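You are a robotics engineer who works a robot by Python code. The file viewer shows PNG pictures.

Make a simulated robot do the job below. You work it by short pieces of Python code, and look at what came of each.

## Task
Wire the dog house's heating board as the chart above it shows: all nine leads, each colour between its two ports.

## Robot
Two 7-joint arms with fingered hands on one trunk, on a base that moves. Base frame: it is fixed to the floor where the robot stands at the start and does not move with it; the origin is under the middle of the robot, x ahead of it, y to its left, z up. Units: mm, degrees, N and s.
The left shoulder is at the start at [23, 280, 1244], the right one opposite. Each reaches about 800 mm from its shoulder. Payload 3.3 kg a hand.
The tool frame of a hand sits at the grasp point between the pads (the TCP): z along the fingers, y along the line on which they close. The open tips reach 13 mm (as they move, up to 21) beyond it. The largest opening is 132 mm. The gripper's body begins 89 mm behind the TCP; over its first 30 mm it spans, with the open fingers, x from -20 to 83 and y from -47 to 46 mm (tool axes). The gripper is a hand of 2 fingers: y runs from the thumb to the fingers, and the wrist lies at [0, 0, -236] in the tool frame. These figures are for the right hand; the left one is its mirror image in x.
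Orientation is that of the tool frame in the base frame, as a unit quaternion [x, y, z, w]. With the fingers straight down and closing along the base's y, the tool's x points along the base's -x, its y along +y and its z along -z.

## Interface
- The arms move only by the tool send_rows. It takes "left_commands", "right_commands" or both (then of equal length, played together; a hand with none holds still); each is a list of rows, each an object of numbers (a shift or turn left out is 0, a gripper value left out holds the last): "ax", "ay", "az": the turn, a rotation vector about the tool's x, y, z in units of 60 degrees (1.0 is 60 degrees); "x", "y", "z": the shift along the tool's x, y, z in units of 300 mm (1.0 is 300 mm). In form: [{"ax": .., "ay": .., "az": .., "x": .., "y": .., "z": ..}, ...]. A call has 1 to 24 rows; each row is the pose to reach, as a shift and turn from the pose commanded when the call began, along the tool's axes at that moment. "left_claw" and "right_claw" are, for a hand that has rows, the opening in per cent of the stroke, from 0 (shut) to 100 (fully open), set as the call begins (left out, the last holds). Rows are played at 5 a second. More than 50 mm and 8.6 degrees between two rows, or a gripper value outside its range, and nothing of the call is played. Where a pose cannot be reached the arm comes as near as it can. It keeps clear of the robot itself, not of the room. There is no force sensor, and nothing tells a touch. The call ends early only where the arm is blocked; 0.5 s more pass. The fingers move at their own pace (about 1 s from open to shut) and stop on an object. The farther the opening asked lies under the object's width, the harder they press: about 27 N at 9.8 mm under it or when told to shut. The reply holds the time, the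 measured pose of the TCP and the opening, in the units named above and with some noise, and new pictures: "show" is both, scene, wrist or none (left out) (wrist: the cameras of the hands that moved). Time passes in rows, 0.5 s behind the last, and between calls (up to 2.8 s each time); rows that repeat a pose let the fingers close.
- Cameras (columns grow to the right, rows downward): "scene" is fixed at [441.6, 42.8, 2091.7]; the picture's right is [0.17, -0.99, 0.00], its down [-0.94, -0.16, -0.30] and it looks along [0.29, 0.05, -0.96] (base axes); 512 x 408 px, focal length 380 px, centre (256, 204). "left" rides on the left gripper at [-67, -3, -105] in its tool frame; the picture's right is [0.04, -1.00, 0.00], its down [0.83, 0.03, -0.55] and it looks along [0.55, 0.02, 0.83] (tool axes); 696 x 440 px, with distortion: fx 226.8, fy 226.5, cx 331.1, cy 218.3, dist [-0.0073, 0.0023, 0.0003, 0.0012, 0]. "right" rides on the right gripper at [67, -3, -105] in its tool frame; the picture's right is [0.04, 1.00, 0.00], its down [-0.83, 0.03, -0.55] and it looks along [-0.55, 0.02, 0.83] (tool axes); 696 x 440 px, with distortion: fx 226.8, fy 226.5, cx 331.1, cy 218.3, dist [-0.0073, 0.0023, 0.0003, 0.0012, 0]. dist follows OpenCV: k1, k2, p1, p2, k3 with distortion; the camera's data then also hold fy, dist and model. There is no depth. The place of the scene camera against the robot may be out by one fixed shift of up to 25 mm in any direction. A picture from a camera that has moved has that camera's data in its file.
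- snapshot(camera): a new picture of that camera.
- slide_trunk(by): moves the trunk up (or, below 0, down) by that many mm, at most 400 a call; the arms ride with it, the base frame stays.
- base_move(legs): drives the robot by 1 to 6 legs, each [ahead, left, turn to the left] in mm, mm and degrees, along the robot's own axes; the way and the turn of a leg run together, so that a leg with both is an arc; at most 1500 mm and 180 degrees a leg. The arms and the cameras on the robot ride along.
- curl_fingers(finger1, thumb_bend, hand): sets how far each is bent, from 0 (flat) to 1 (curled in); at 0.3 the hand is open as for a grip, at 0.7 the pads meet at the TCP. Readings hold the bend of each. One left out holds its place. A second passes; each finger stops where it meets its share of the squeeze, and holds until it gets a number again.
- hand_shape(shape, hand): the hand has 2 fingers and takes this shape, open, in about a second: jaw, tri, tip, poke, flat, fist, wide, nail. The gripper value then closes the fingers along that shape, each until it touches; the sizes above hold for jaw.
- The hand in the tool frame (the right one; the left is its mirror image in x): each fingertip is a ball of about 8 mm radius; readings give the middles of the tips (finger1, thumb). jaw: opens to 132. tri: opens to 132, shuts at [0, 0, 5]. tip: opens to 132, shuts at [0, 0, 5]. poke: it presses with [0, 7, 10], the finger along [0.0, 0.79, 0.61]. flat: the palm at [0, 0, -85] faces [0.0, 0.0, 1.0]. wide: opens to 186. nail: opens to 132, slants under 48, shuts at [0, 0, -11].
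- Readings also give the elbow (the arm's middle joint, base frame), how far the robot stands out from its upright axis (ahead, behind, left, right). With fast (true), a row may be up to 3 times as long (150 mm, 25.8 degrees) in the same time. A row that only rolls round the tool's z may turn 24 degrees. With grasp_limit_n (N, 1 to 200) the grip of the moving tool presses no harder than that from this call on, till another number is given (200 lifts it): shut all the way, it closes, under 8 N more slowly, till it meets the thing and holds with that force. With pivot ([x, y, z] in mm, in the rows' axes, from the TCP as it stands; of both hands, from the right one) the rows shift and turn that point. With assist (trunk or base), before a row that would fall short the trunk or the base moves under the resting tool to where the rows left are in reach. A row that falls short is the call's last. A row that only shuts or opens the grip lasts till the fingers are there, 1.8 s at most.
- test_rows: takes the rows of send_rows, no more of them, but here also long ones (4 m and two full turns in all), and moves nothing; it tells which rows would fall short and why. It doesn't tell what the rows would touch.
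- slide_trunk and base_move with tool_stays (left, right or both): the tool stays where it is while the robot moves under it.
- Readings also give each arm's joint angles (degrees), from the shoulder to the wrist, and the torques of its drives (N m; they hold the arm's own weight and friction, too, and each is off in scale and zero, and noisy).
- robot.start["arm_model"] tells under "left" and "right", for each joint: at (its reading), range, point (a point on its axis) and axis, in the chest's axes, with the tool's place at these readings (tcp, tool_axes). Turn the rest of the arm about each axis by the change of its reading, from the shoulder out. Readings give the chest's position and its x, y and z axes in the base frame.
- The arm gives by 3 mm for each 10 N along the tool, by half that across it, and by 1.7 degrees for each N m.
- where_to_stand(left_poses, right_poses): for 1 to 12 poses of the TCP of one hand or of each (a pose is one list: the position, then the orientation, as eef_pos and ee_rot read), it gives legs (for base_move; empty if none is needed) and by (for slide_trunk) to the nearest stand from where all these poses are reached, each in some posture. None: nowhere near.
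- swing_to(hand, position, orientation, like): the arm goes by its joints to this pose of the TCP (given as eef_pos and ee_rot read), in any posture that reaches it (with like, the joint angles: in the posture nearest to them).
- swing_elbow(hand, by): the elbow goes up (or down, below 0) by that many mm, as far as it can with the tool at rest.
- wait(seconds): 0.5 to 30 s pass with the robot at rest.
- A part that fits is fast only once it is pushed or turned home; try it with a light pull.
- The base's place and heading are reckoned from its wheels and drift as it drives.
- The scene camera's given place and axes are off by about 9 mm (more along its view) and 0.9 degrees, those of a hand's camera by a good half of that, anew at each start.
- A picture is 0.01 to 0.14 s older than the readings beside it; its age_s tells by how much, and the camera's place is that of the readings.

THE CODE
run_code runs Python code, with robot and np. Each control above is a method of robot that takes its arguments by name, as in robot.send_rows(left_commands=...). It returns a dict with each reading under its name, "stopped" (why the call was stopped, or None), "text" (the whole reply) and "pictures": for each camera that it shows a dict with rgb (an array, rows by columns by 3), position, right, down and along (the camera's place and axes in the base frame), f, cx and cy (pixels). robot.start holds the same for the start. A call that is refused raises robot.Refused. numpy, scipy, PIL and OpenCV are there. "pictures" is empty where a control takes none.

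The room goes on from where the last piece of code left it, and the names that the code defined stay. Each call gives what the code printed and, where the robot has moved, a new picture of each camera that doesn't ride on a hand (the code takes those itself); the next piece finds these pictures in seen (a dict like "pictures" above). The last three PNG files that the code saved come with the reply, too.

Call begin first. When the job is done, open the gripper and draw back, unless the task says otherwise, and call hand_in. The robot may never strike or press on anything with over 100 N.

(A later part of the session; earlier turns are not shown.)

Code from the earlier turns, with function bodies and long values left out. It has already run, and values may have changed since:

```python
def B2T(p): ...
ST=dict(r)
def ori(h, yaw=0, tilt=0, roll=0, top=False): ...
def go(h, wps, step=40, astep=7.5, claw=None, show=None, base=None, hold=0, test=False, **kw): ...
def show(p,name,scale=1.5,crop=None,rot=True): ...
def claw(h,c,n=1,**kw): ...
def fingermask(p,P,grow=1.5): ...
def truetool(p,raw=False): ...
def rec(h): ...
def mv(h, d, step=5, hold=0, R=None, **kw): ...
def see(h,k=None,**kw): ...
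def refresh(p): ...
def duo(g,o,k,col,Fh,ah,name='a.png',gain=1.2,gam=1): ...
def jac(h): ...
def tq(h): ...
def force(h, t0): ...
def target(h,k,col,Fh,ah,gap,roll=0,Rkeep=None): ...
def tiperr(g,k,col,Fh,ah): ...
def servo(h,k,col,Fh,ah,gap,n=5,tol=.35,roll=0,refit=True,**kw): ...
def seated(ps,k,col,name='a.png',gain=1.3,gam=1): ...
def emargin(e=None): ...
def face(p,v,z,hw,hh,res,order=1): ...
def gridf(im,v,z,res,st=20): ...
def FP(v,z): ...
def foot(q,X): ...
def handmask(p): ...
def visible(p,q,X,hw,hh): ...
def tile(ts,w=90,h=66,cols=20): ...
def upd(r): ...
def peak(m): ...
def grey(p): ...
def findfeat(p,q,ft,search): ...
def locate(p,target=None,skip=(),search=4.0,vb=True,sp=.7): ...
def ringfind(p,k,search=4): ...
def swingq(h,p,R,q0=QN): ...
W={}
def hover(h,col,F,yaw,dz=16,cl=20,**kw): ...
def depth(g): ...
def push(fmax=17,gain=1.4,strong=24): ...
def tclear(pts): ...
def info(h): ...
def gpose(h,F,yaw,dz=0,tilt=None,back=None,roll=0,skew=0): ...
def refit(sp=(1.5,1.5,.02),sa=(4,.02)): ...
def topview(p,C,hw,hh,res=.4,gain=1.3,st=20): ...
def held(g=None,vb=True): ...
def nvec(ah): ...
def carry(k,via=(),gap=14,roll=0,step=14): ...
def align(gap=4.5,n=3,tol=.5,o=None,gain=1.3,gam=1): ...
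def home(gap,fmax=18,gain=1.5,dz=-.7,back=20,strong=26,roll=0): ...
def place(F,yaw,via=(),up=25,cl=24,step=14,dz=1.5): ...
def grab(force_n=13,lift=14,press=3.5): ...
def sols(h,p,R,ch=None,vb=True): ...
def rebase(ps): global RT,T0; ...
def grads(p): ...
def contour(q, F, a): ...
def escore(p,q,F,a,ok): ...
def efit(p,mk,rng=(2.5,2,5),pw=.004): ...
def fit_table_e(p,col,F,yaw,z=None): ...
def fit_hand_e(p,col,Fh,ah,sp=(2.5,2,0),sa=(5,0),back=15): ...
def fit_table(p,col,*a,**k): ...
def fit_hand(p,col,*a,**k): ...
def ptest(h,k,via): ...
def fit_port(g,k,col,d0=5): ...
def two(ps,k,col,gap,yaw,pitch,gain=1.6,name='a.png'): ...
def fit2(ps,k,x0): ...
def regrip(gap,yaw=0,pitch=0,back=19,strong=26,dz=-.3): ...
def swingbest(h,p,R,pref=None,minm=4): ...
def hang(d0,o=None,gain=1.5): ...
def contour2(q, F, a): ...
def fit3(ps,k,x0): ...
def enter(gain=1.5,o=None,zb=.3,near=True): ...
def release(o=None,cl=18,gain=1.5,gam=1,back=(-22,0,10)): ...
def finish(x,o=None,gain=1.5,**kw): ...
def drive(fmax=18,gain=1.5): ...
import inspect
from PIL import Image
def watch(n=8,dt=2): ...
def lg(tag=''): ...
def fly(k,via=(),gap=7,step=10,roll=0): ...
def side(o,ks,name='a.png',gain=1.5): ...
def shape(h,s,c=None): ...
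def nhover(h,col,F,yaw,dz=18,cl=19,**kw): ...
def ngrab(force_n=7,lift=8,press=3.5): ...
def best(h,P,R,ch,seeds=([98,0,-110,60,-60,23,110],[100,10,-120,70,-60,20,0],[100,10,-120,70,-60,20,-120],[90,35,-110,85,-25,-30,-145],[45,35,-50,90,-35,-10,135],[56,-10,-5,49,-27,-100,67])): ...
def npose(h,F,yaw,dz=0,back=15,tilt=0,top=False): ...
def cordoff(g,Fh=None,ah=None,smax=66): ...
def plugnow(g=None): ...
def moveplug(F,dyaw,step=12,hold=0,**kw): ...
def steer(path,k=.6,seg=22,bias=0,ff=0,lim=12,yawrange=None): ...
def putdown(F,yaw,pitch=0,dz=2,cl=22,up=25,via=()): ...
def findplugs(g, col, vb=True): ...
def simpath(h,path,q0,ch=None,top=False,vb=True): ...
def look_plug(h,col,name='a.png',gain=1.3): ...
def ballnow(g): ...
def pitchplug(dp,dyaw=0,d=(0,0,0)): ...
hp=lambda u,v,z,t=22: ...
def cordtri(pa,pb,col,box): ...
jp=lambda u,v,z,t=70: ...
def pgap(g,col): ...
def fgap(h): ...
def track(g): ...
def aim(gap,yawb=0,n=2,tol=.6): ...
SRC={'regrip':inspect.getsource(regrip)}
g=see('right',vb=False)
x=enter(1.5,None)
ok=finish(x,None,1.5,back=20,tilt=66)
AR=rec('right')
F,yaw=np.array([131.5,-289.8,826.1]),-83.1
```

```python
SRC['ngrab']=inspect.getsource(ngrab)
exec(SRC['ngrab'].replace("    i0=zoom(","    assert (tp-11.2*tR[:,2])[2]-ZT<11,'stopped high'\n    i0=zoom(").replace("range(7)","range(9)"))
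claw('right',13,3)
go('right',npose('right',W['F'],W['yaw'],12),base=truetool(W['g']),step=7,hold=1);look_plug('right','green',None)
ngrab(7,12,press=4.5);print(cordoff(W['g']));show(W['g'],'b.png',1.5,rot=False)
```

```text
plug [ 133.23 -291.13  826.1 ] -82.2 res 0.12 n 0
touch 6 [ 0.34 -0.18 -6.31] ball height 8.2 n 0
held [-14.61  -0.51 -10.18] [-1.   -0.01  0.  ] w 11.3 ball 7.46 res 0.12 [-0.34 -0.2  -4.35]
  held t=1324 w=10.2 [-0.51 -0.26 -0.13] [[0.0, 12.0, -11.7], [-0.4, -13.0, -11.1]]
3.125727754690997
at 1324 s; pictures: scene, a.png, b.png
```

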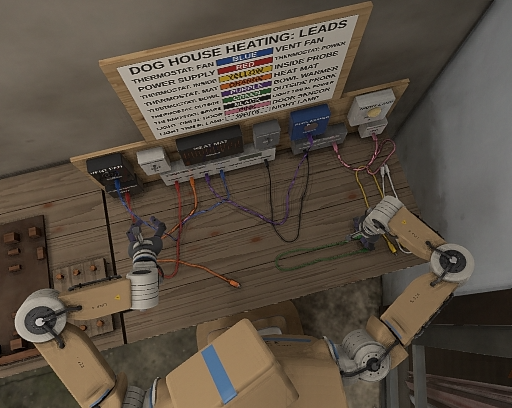

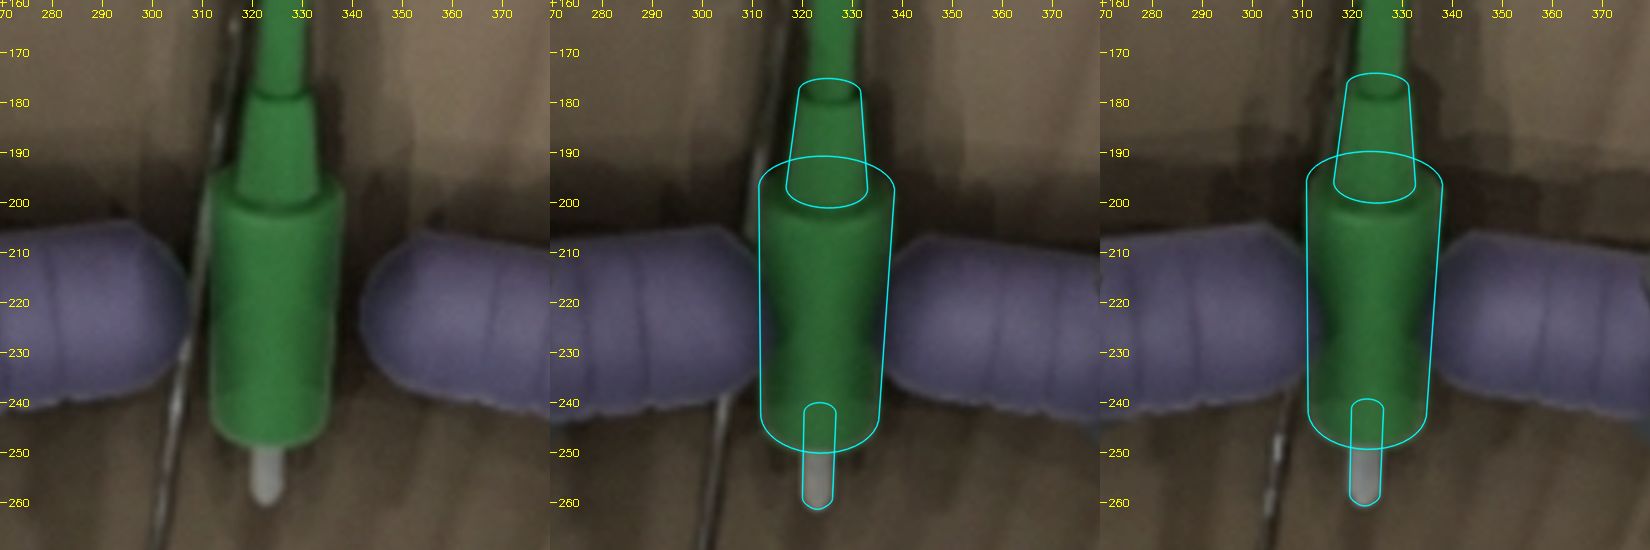

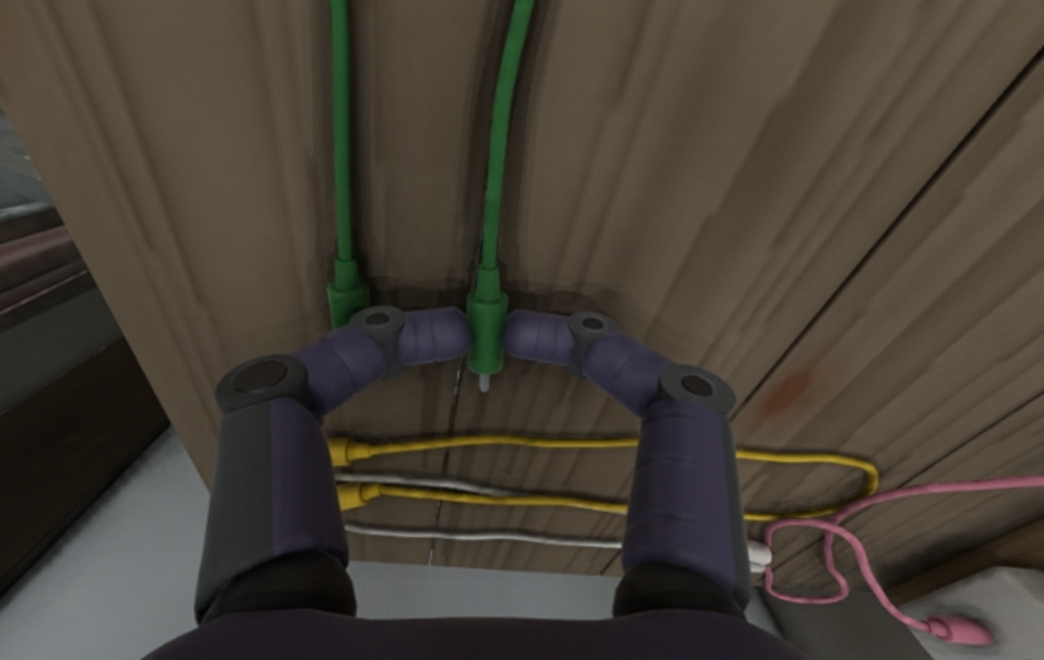

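```python
steer([(165,-268,50),(215,-180,100),(255,-70,125),(285,30,115)],ff=3,lim=12,seg=26)
pitchplug(18)
steer([(345,65,85),(395,45,55),(405,28,18)],ff=0,lim=8,seg=22,yawrange=(-10,20))
show(W['g'],'b.png',1.5,rot=False)
```

```text
[ 142. -285.  850.] yaw -82 cord 2 w 10.1 [0.2 0.1 0.1]
[ 156. -276.  863.] yaw -80 cord 2 w 10.1 [0.  0.1 0.1]
[ 163. -266.  877.] yaw -78 cord 2 w 10.1 [ 0.  -0.  -0.1]
[ 176. -251.  885.] yaw -76 cord 3 w 10.1 [0.  0.  0.1]
[ 185. -231.  895.] yaw -75 cord 4 w 9.9 [-0.  -0.  -0.1]
[ 194. -215.  908.] yaw -75 cord 4 w 9.9 [-0.   0.  -0.1]
[ 206. -197.  916.] yaw -74 cord 4 w 9.9 [-0.  -0.   0.2]
[ 216. -182.  924.] yaw -73 cord 3 w 9.9 [ 0.   0.  -0.1]
[ 221. -156.  933.] yaw -72 cord 3 w 9.9 [ 0.1 -0.   0. ]
[ 233. -137.  935.] yaw -71 cord 1 w 9.9 [-0.   0.  -0.1]
[ 238. -114.  941.] yaw -68 cord 0 w 9.9 [ 0. -0. -0.]
[247. -92. 945.] yaw -66 cord -1 w 9.9 [0.  0.1 0.1]
[256. -73. 952.] yaw -62 cord -2 w 9.9 [ 0.  -0.   0.4]
[262. -48. 950.] yaw -58 cord -3 w 9.9 [ 0.1  0.  -0.3]
[267. -31. 947.] yaw -53 cord -4 w 9.9 [ 0.  -0.1  0.1]
[274. -10. 947.] yaw -48 cord -5 w 9.9 [-0.  0. -0.]
[277.  10. 942.] yaw -41 cord -5 w 9.9 [-0.   0.   0.3]
[285.  29. 942.] yaw -35 cord -7 w 9.9 [0. 0. 0.]
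right p [273.  39. 932.] z [ 0.  0. -1.] w 9.9 q [ 116    0 -125   62  -69   37   96] elb [  80.  -69. 1265.] table 304 wall 477
[-0.36  0.05  0.28]
right p [273.  41. 932.] z [ 0.26 -0.18 -0.95] w 9.4 q [ 118   -1 -122   82  -69   14  114] elb [  73.  -67. 1284.] table 290 wall 476
[297.  41. 936.] yaw -10 cord -3 w 8.4 [0.1 0.1 0.1]
[314.  50. 928.] yaw -8 cord -5 w 8.4 [ 0.  -0.   0.1]
[328.  58. 921.] yaw -5 cord -4 w 8.4 [-0.   0.   0.1]
[345.  65. 910.] yaw -3 cord -4 w 8.2 [ 0.   0.1 -0.2]
[362.  58. 903.] yaw 0 cord -3 w 8.2 [ 0.   0.  -0.1]
[377.  52. 889.] yaw 2 cord -3 w 8.2 [0.1 0.  0. ]
[395.  44. 881.] yaw 3 cord -2 w 8.2 [0. 0. 0.]
[402.  39. 863.] yaw 4 cord 2 w 8.2 [-0.5  0.  -0. ]
[404.  26. 844.] yaw 4 cord 6 w 8.2 [-0.4  0.  -0.2]
right p [393.  27. 829.] z [ 0.31  0.03 -0.95] w 8.2 q [  94   -7 -131   31  -52   23   47] elb [  95.  -38. 1161.] table 190 wall 513
at 1355 s; pictures: scene, b.png
```

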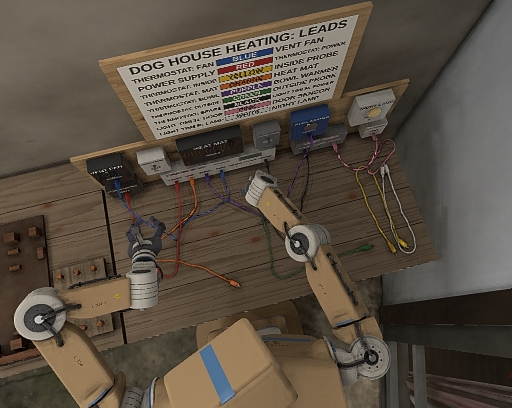

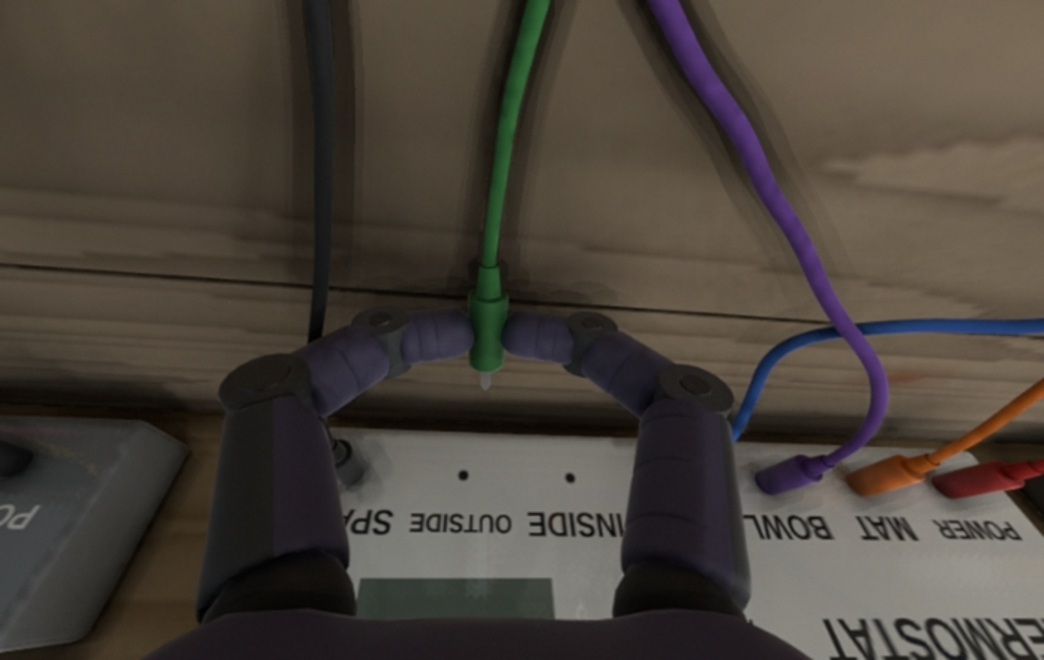

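```python
putdown((405,32),0,pitch=14,dz=5,up=60,cl=20)
mv('right',[-40,0,50],step=20)
shape('right','jaw',40)
swingq('right',*gpose('right',(385,30,826),0,105),[40,20,-55,95,10,-55,130]);info('right')
g=see('right',vb=False);r_=findplugs(g,'green');show(g,'b.png',1.5,rot=False)
```

```text
SHORT: right hand out of reach, approached as far as the arm can: row 2 (row 2: joint 3 at its end (1 is at the shoulder); short by 4.0 mm and 2.0 degrees)
right p [395.  31. 825.] z [ 0.27  0.01 -0.96] w 8.1 q [  91  -13 -144   21  -48   36   54] elb [  90.  -14. 1137.] table 186 wall 536
  held t=1356 w=8.1 [-0.34 -0.15 -0.  ] [[-0.2, 11.1, -11.4], [0.1, -12.8, -12.6]]
Traceback (most recent call last):
  File "code195", line 2, in <module>
    putdown((405,32),0,pitch=14,dz=5,up=60,cl=20)
    ~~~~~~~^^^^^^^^^^^^^^^^^^^^^^^^^^^^^^^^^^^^^^
  File "code123", line 9, in putdown
    if r.get('stopped'):raise RuntimeError('short')
                        ^^^^^^^^^^^^^^^^^^^^^^^^^^^
RuntimeError: short
at 1356 s; pictures: scene
```

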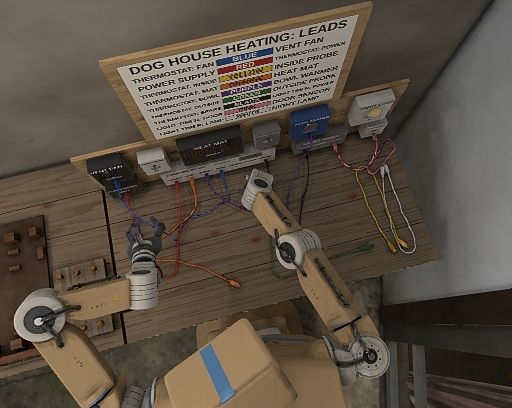

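```python
putdown((395,31),0,pitch=18,dz=5,up=30,cl=20)
mv('right',[-40,0,70],step=20)
shape('right','jaw',40)
swingq('right',*gpose('right',(385,30,826),0,105),[40,20,-55,95,10,-55,130]);info('right')
g=see('right',vb=False);r_=findplugs(g,'green');show(g,'b.png',1.5,rot=False)
```

```text
right p [386.  33. 823.] z [ 0.31  0.01 -0.95] w 7.8 q [  94   -5 -123   36  -56   14   49] elb [  97.  -47. 1159.] table 183 wall 505
  held t=1357 w=7.8 [-2.08 -0.16 -0.05] [[-0.2, 11.1, -11.4], [0.1, -12.8, -12.6]]
plan [ 39.  18. -65. 103.  52. -60. 105.] 0.1 [ -12. -160.  944.] 32
right p [361.  29. 935.] z [ 0.95  0.   -0.31] w 51.7 q [ 43  21 -71 104  54 -61 110] elb [  -3. -174.  960.] table 85 wall 339
right p [361.  29. 935.] z [ 0.95  0.   -0.31] w 51.7 q [ 43  21 -71 104  54 -61 110] elb [  -3. -174.  960.] table 85 wall 339
green [397.   32.5 826.1] 5.7 res 0.10 119
at 1369 s; pictures: scene, b.png
```

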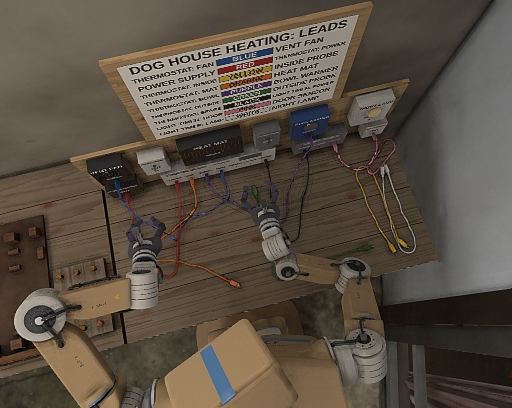

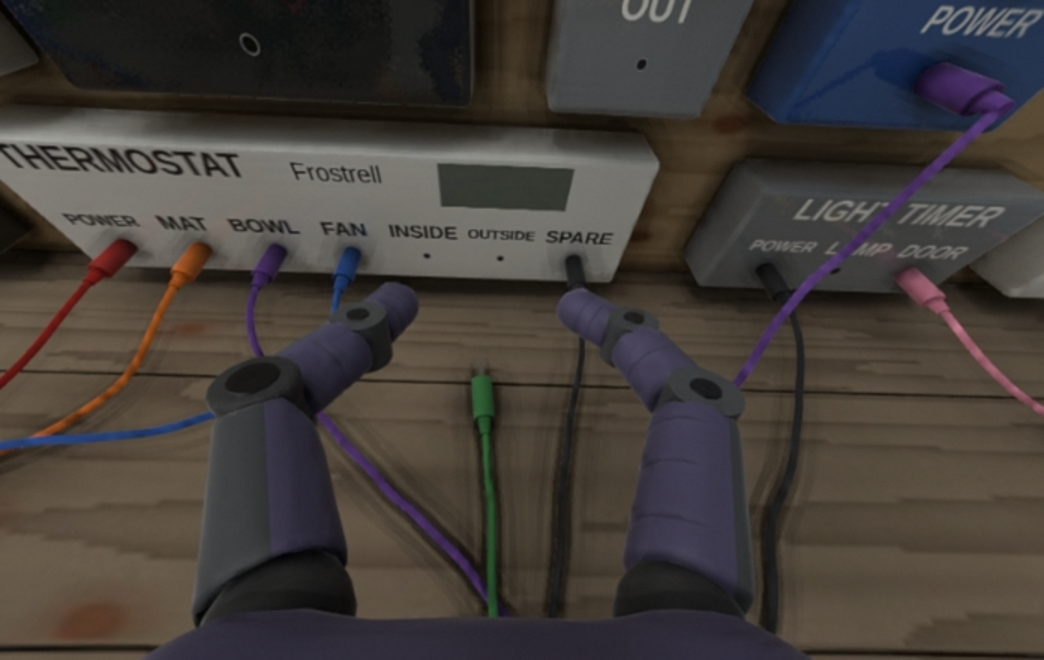

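```python
def plugin(h,col,k,F,yaw,via=(),gain=1.5,yawb=0,o=None,cl=19,back=18,step=10):
    go(h,gpose(h,F,yaw,45,back=back),step=20,claw=cl,hold=2,grasp_limit_n=13)
    hover(h,col,F,yaw,cl=cl,back=back)
    assert ptest(h,k,via)
    grab(force_n=10,lift=8,press=5);g0=pgap(W['g'],col)
    for wp in via:
        r=go(h,wp,step=step,astep=4);g=see(h,vb=False);print(track(g),'gap %.1f/%.1f'%(pgap(g,col),g0),'cord %.0f'%cordoff(g))
        if r.get('stopped'):raise RuntimeError('short')
    fly(k,step=step);aim(6,yawb);print(pgap(W['g'],col),g0,cordoff(W['g']))
    return enter(gain,o)
x=plugin('right','green','tout',*r_[0]);print(x)
```

```text
right p [376.  30. 844.] z [ 0.95  0.1  -0.31] w 25.2 q [ 34  23 -66  90  33 -41 127] elb [ -35. -182.  938.] table 32 wall 319
plug [396.99  32.65 826.1 ] 6.1 res 0.15 n 16
every row is in reach
plug [396.91  32.57 826.1 ] 5.8 res 0.15 n 13
touch 4 [-0.02 -0.81 -5.34] ball height 8.5 n 10 roll -0.1
held [ 3.38 -0.18 22.52] [0.3  0.01 0.95] w 6.2 ball 8.58 res 0.16 [ 0.06 -2.19 -5.4 ]
  held t=1377 w=6.7 [-0.28  0.47 -0.77] [[-0.1, 11.7, 5.1], [0.1, -13.0, 4.9]]
right p [434.  23. 868.] z [ 0.95 -0.   -0.3 ] w 6.7 q [ 42  15 -62  77  30 -43 129] elb [  -4. -148.  956.] table 55 wall 365
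 arrived [ 0.71  0.23 -1.28] gap px 17.3
 aim [-6.35  1.07  0.5 ] [ 1.21 -0.02] 19
 aim [-6.03  0.32 -0.34] [-0.22  0.05] 18
17.473337173461914 17.65591049194336 -1.9297848242043851
 near [-0.77 -0.28 -0.27]
 f [ 1.12 -0.09 -0.08] hand [ 2.39 -0.52  0.21] plug [2.04 0.19 0.5 ] slip -0.3 yaw -1.4 lost 0.2
 f [ 4.11  0.35 -0.47] hand [ 4.47  0.07 -0.11] plug [3.76 0.11 0.18] slip -0.7 yaw -0.3 lost 0.7
 f [2.99 0.22 0.52] hand [ 5.62  0.54 -0.44] plug [ 4.72  0.09 -0.16] slip -0.9 yaw 0.9 lost 1.9
 f [ 3.7   0.52 -0.07] hand [8.07 0.64 0.23] plug [ 6.99 -0.13  0.5 ] slip -1.1 yaw 1.4 lost 1.8
hang gap,yaw,pitch [ 7.76 -1.93 -0.06  0.07 -0.03] -2.01
[ 7.76 -1.93 -0.06  0.07 -0.03]
at 1386 s; pictures: scene, a.png, c.png, b.png
```

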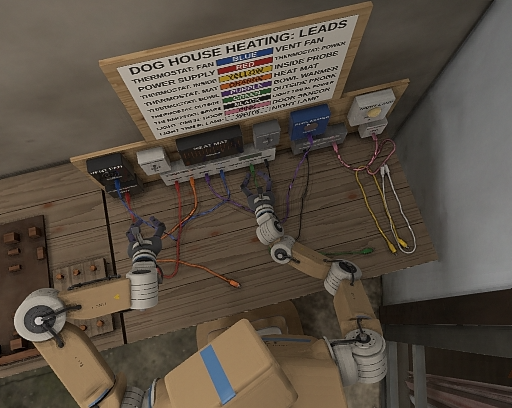

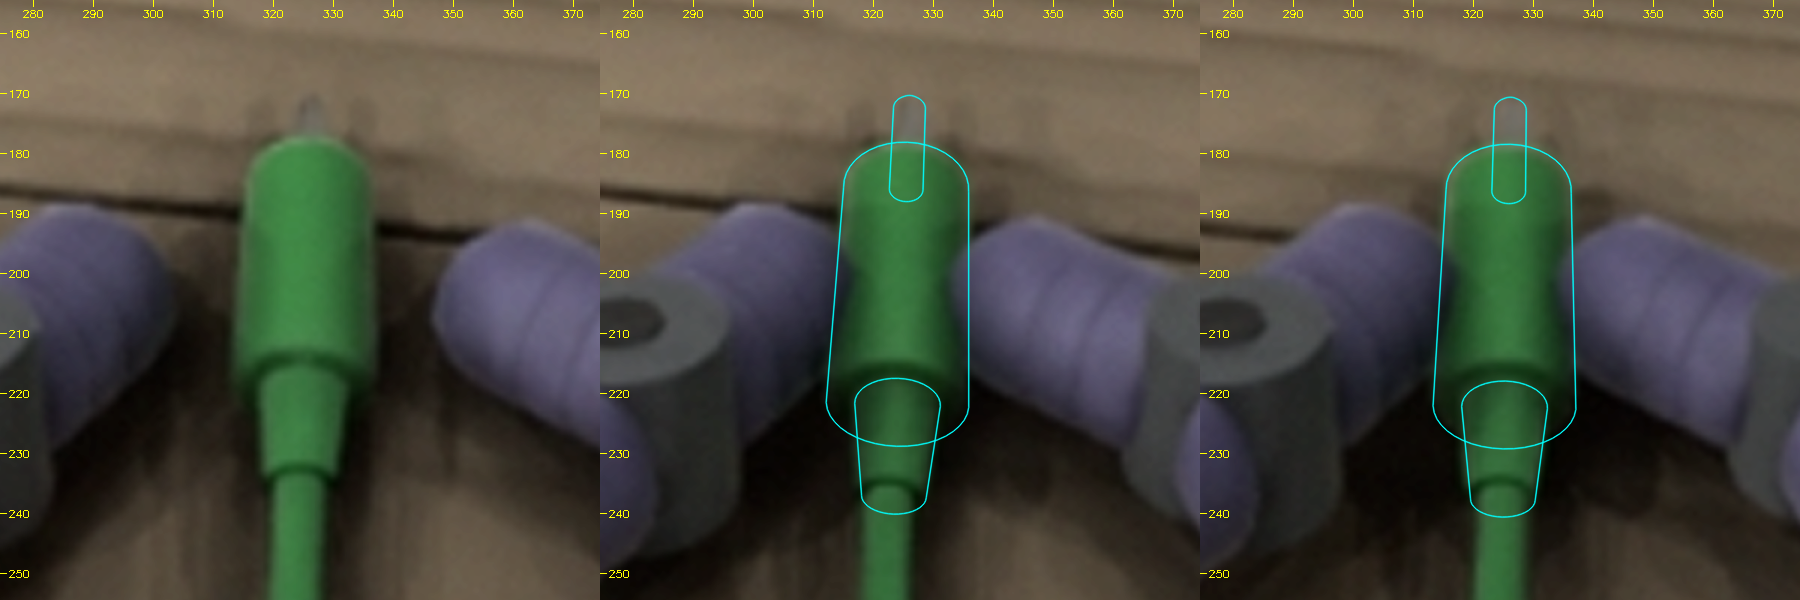

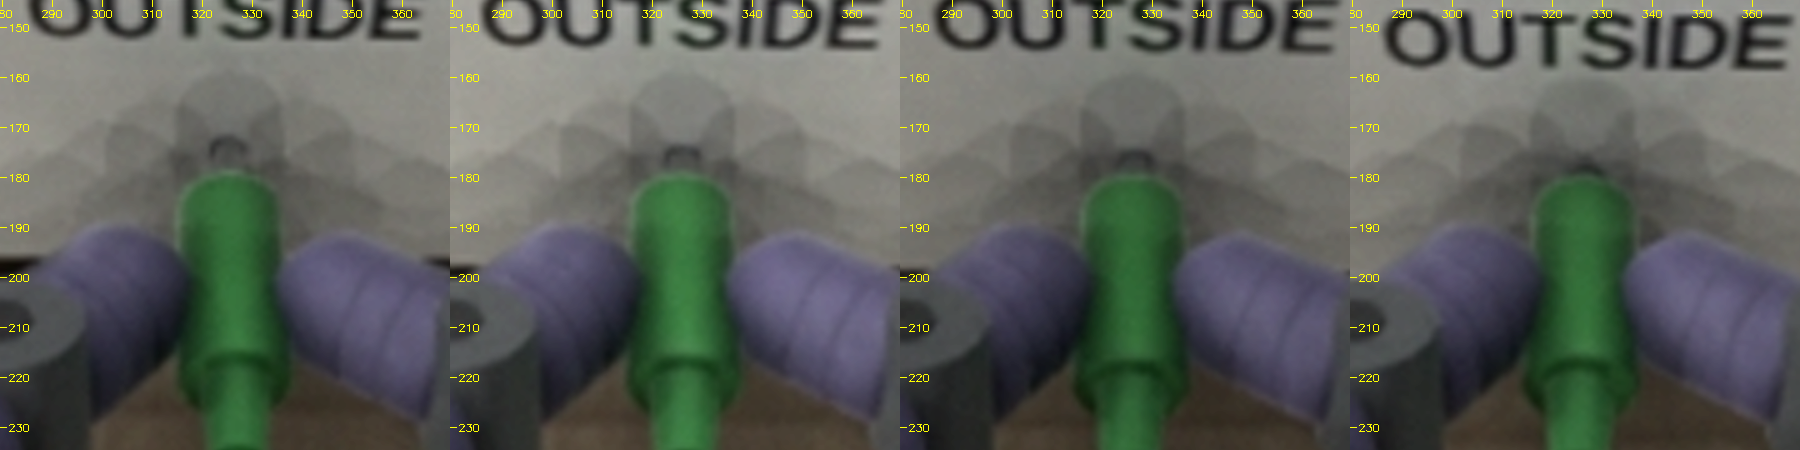

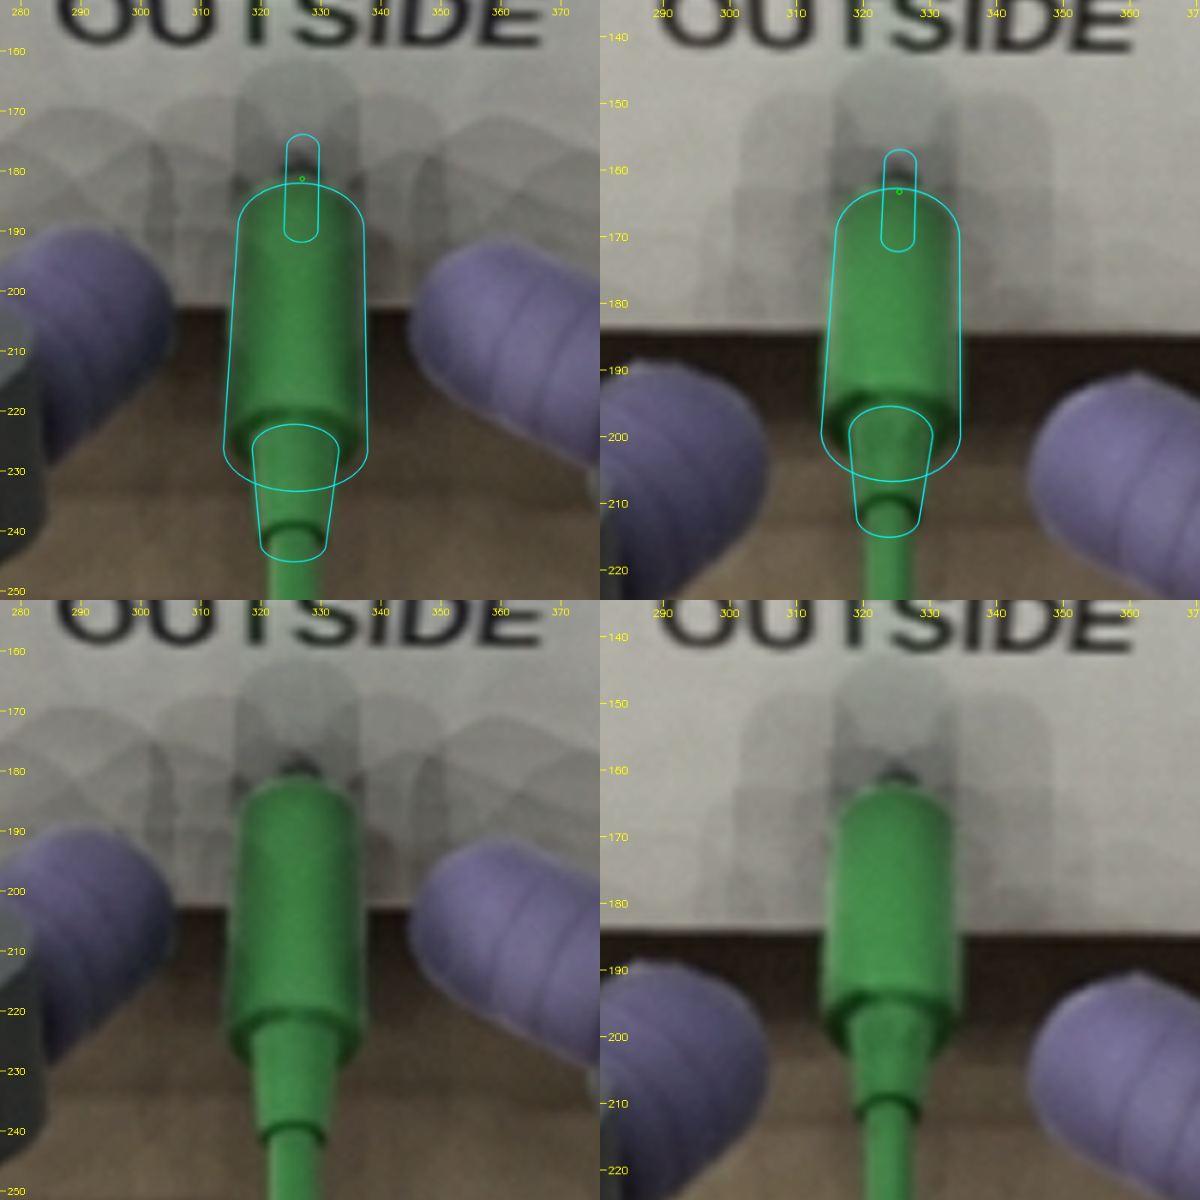

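```python
x[0]=7.0
ok=finish(x,None,1.5,back=20,tilt=66);print(ok);info('right')
```

```text
regrip off [0.36 0.27 0.55] 15
closed [-3.23  0.62  0.86] 8.9
levelled (array([6.63, 0.03, 0.02]), array([-0.14, -0.04])) [-1.6   0.5   0.75]
 f [3.04 0.07 0.71] hand [-5.8   0.03 -0.67] plug gap 5.8 slip 0.0
 f [9.38 0.88 0.09] hand [-4.29  0.18 -0.13] plug gap 4.6 slip -0.3
 f [6.27 0.47 0.97] hand [-0.86  0.28 -0.15] plug gap 1.4 slip -0.6
 f [11.46  0.46 -0.18] hand [0.89 0.27 0.06] plug gap -0.2 slip -0.7
 f [14.82  0.46  0.04] hand [1.31 0.4  0.12] plug gap -0.2 slip -1.1
 f [21.96 -0.44 -0.65] hand [ 1.99  0.52 -0.1 ] plug gap -0.4 slip -1.6
unloaded 8.1 [ 7.06 -0.96  1.6 ]
hang gap,yaw,pitch [ 0.37 -0.   -1.38  0.01 -0.02] -1.98
True
right p [436.  21. 879.] z [ 0.91  0.   -0.41] w 22.9 q [ 43  15 -56  81  18 -51 130] elb [   6. -147.  961.] table 86 wall 369
at 1397 s; pictures: scene, a.png, b.png
```

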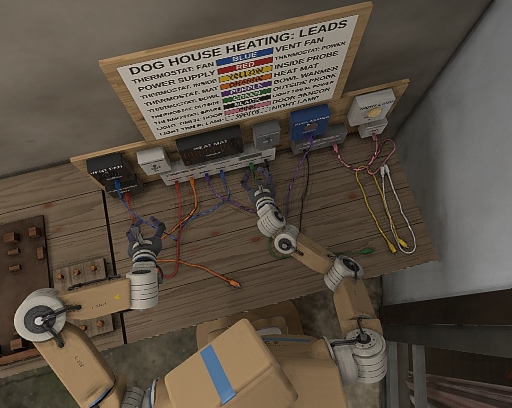

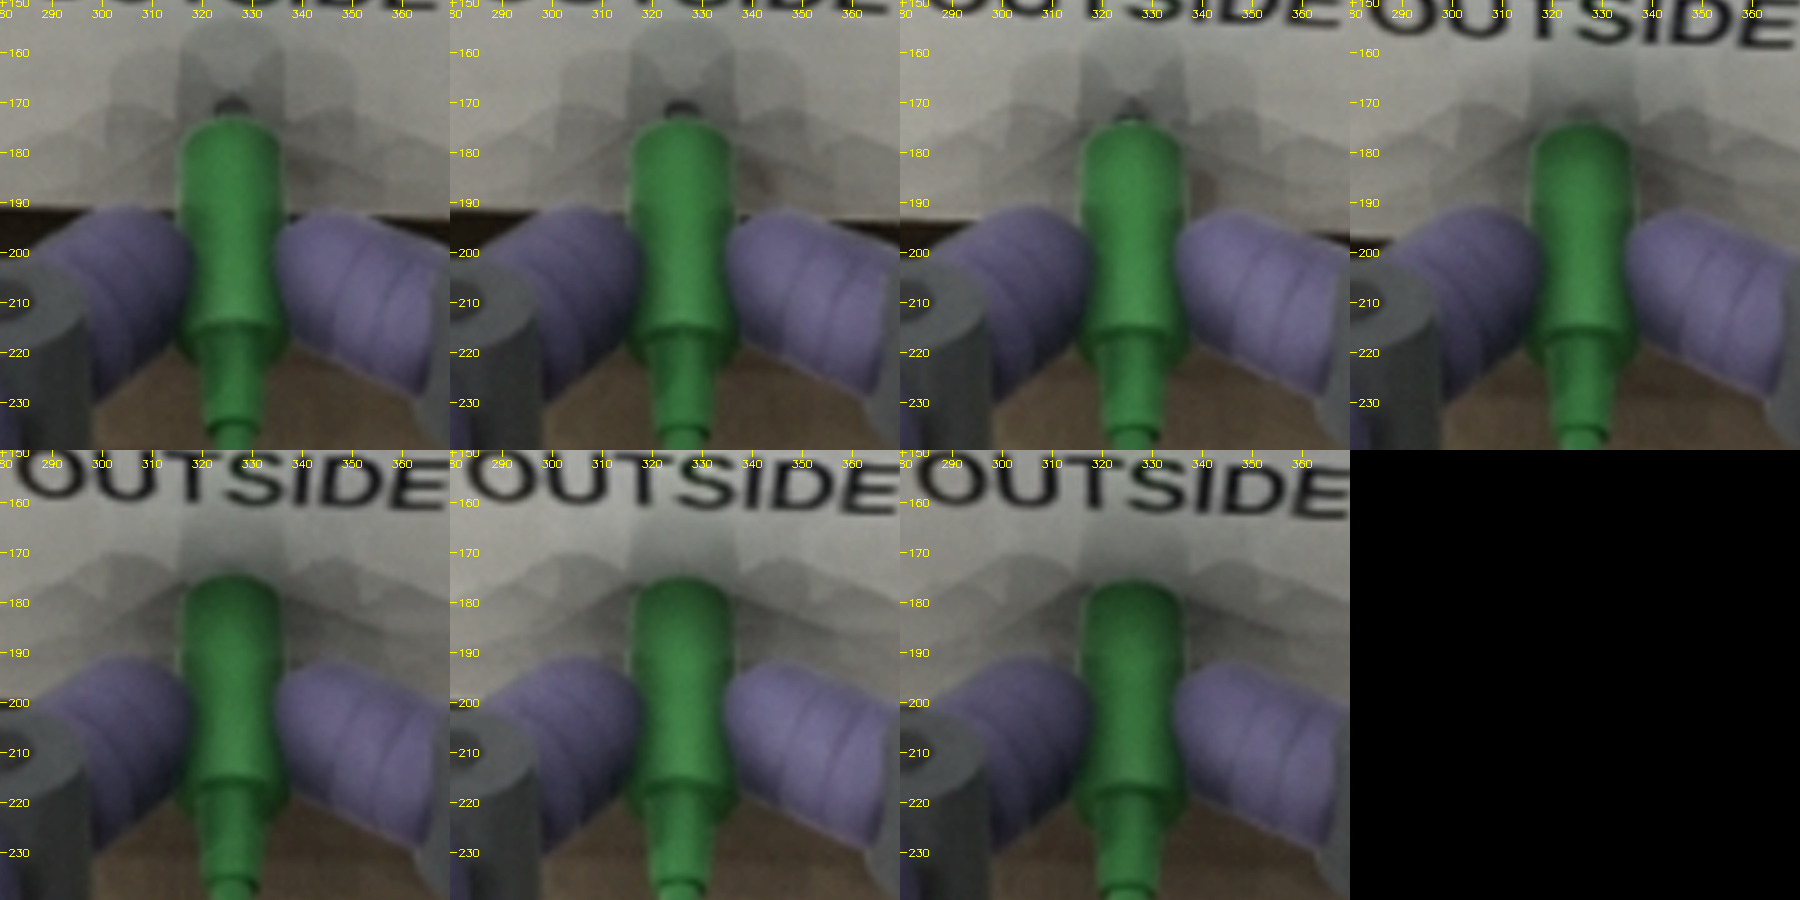

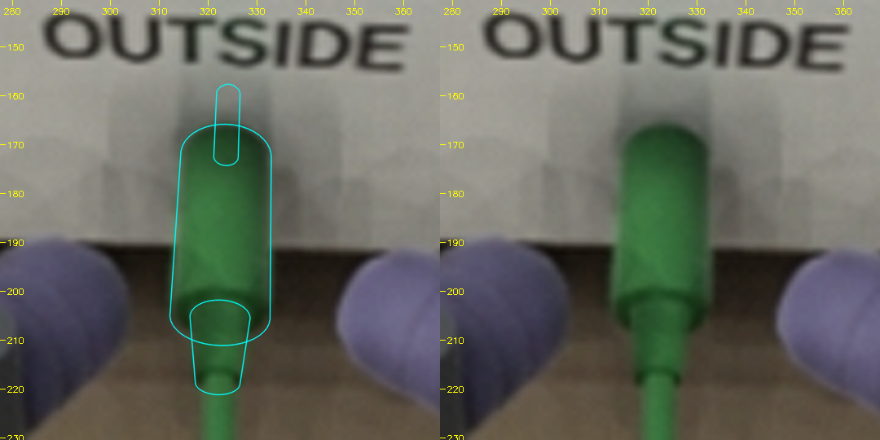

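```python
mv('right',[-35,0,55],step=15)
import inspect
```

```text
at 1398 s; pictures: scene
```

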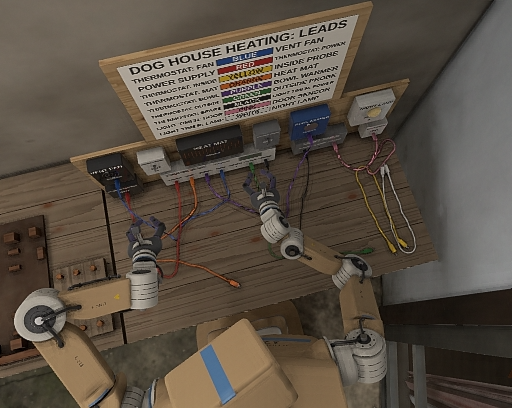

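```python
info('right')
mv('right',[-130,0,80],step=25);info('right')
swingq('right',(220,-170,1010),ori('right',0,28),[136,47,-117,124,-70,-1,-107])
g=see('right');show(g,'a.png',2,rot=False)
Image.fromarray(topview(g,(230,-200),260,300,res=.6,st=50)).save('b.png') if False else None
for c in ['green','yellow']: findplugs(g,c)
```

```text
right p [402.  18. 934.] z [ 0.91  0.   -0.41] w 22.9 q [ 44  20 -55  97  20 -65 128] elb [   6. -168.  968.] table 92 wall 349
right p [ 273.   21. 1014.] z [ 0.91  0.   -0.41] w 22.9 q [ 78  35 -99 134  36 -97 151] elb [  48. -237. 1104.] table 209 wall 296
plan [ 135.   56. -118.  121.  -72.   -0.   61.] 0.1 [ -56. -320. 1282.] 12
right p [ 220. -171. 1010.] z [ 0.47  0.   -0.88] w 23.0 q [ 133   58 -114  121  -74   -1   60] elb [ -54. -322. 1275.] table 345 wall 171
no fix
at 1402 s; pictures: scene, a.png
```

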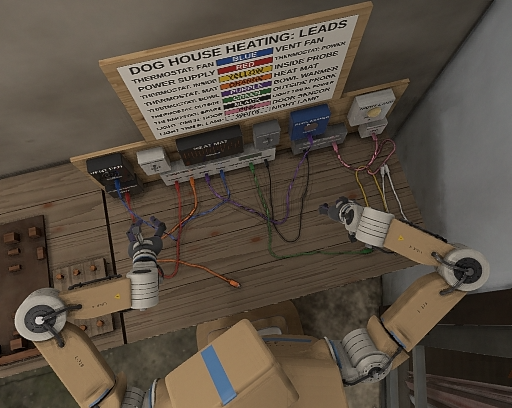

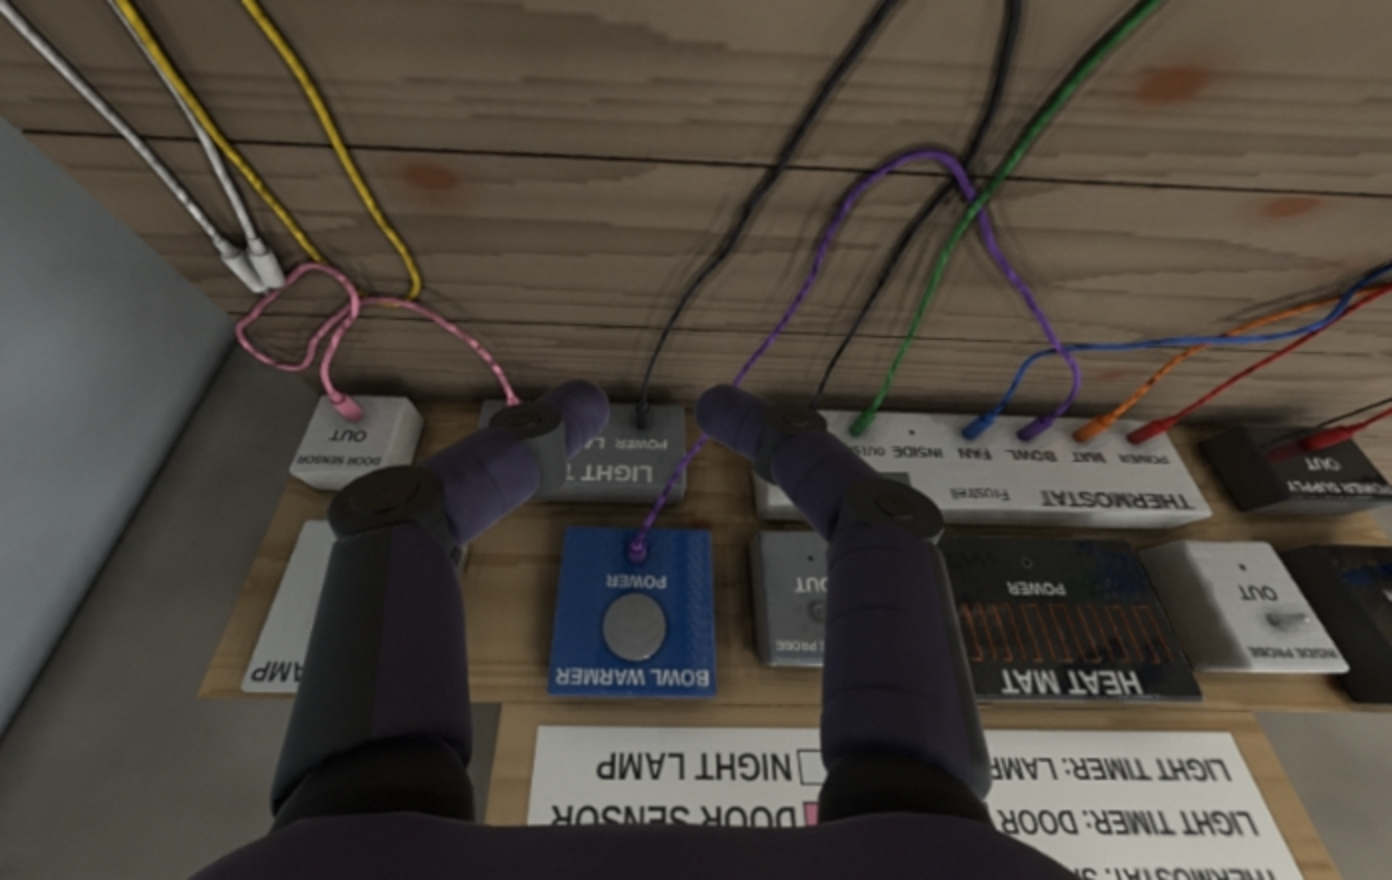

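```python
h='right';shape(h,'nail',19)
swingq(h,*npose(h,(84,-300),-87,90),[115,60,-128,100,-70,10,117])
g=see(h,vb=False);show(g,'a.png',2,rot=False);r_=findplugs(g,'green');findplugs(g,'yellow')
print(B2T(ST['right_elbow']))
```

```text
plan [ 136.   71. -135.  113.  -82.   11.  122.] 0.1 [-104. -360. 1234.] 2
right p [  83. -284.  908.] z [-0. -0. -1.] w 24.1 q [ 135   72 -132  113  -84   11  121] elb [-107. -358. 1231.] table 277 wall 115
green [  75.  -299.5  826.1] -91.3 res 0.08 117
yellow [  48.2 -373.5  826.1] -166.4 res 0.22 132
yellow [  56.6 -416.8  826.1] -152.6 res 0.20 207
[-106.84 -357.61 1230.8 ]
at 1408 s; pictures: scene, a.png
```

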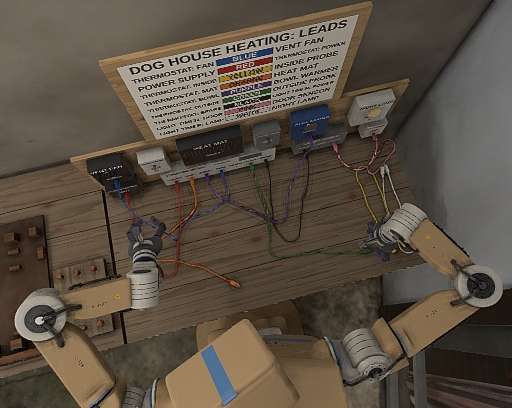

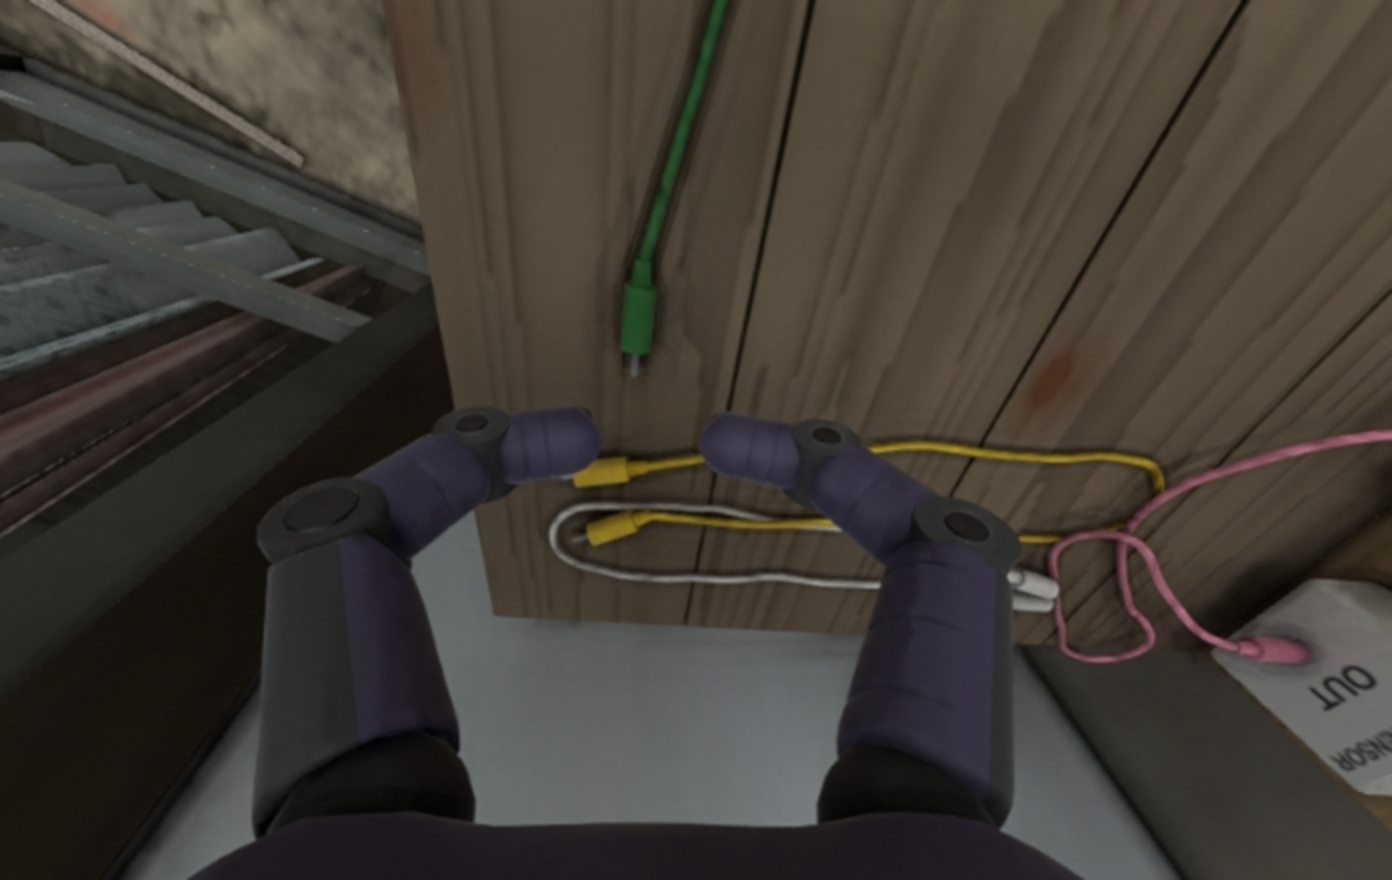

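```python
F,yaw=r_[0]
simpath(h,[(75,-300,0,-91),(130,-310,10,-70),(200,-300,10,-45),(270,-270,10,-20),(310,-240,10,0)],ST['right_joint angles'])
g=nhover(h,'green',F,yaw)
ngrab(7,12,press=4.5)
```

```text
(75, -300, 0, -91) [ 112.   73. -128.  110.  -71.   -1.  124.] err 0.0 margin 13 elb [ -97. -365. 1189.] wall 112
(130, -310, 10, -70) [ 110.   65. -125.   96.  -71.    5.   98.] err 0.0 margin 13 elb [ -59. -348. 1197.] wall 143
(200, -300, 10, -45) [ 105.   52. -125.   78.  -68.   13.   69.] err 0.1 margin 16 elb [  -3. -310. 1199.] wall 203
(270, -270, 10, -20) [ 101.   34. -129.   54.  -66.   25.   41.] err 0.1 margin 18 elb [  55. -244. 1190.] wall 292
(310, -240, 10, 0) [  97.   20. -140.   34.  -61.   41.   21.] err 0.3 margin 7 elb [  85. -182. 1170.] wall 366
right p [  76. -285.  835.] z [ 0.01 -0.   -1.  ] w 24.1 q [ 119   74 -131  112  -74    1  125] elb [-103. -365. 1203.] table 204 wall 109
plug [  75.89 -299.93  826.1 ] -91.0 res 0.12 n 0
touch 5 [ 0.71 -0.89 -5.76] ball height 9.5 n 0
held [-14.19  -1.28 -10.11] [-1.   -0.03 -0.  ] w 10.2 ball 7.6 res 0.12 [ 0.3  -0.09 -1.53]
  held t=1416 w=10.1 [0.01 0.01 0.1 ] [[-0.6, 10.6, -12.8], [0.8, -13.7, -12.0]]
at 1416 s; pictures: scene, a.png
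```

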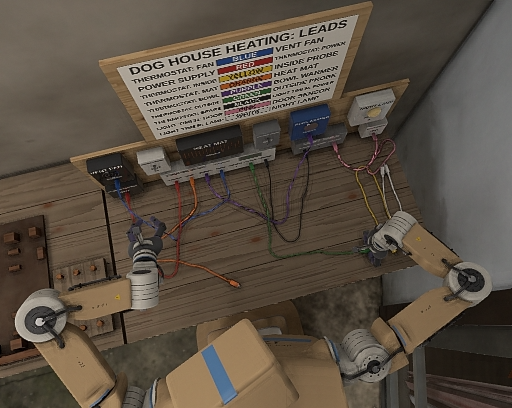

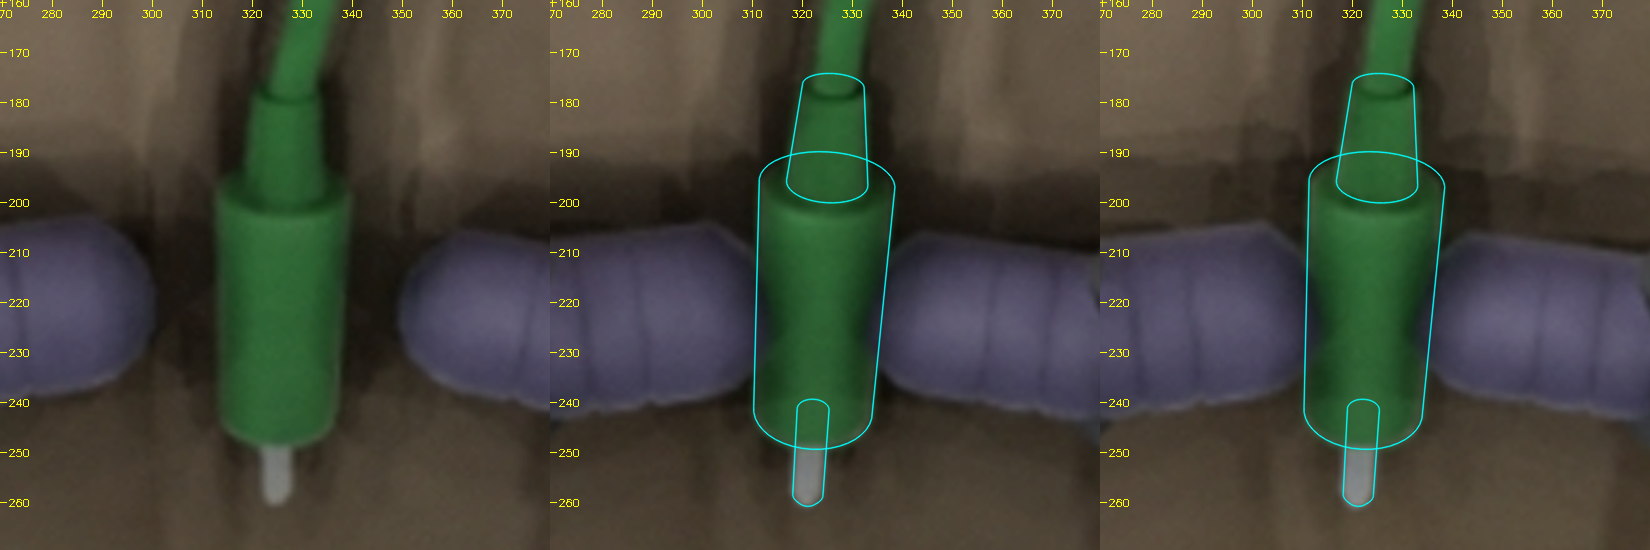

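```python
steer([(120,-315,14),(180,-305,14),(240,-275,14),(285,-235,14)],ff=7,lim=12)
g=W['g'];show(g,'a.png',1.6,rot=False)
```

```text
[  89. -303.  839.] yaw -90 cord 7 w 10.1 [ 0. -0. -0.]
[ 106. -310.  840.] yaw -87 cord 7 w 10.1 [0.  0.  0.3]
[ 119. -316.  841.] yaw -84 cord 7 w 10.1 [ 0.  -0.  -0.1]
[ 141. -311.  839.] yaw -81 cord 6 w 10.1 [ 0. -0.  0.]
[ 161. -309.  840.] yaw -78 cord 6 w 10.1 [-0.   0.   0.1]
[ 180. -305.  842.] yaw -75 cord 6 w 10.1 [0.  0.1 0.1]
[ 193. -297.  838.] yaw -71 cord 6 w 10.1 [-0.  -0.  -0.1]
[ 212. -291.  841.] yaw -68 cord 5 w 10.1 [-0.  -0.  -0.1]
[ 224. -282.  840.] yaw -63 cord 5 w 10.1 [ 0.  -0.   0.2]
[ 242. -274.  841.] yaw -60 cord 5 w 10.1 [0.1 0.  0.1]
[ 254. -263.  839.] yaw -56 cord 5 w 10.1 [-0.1 -0.1 -0.2]
[ 269. -249.  842.] yaw -52 cord 5 w 10.1 [-0.   0.1  0.1]
[ 284. -234.  839.] yaw -47 cord 5 w 10.1 [ 0.  -0.   0.4]
right p [ 276. -223.  829.] z [-0.    0.01 -1.  ] w 10.1 q [ 102   29 -130   54  -66   28   72] elb [  66. -216. 1189.] table 199 wall 324
at 1428 s; pictures: scene, a.png
```

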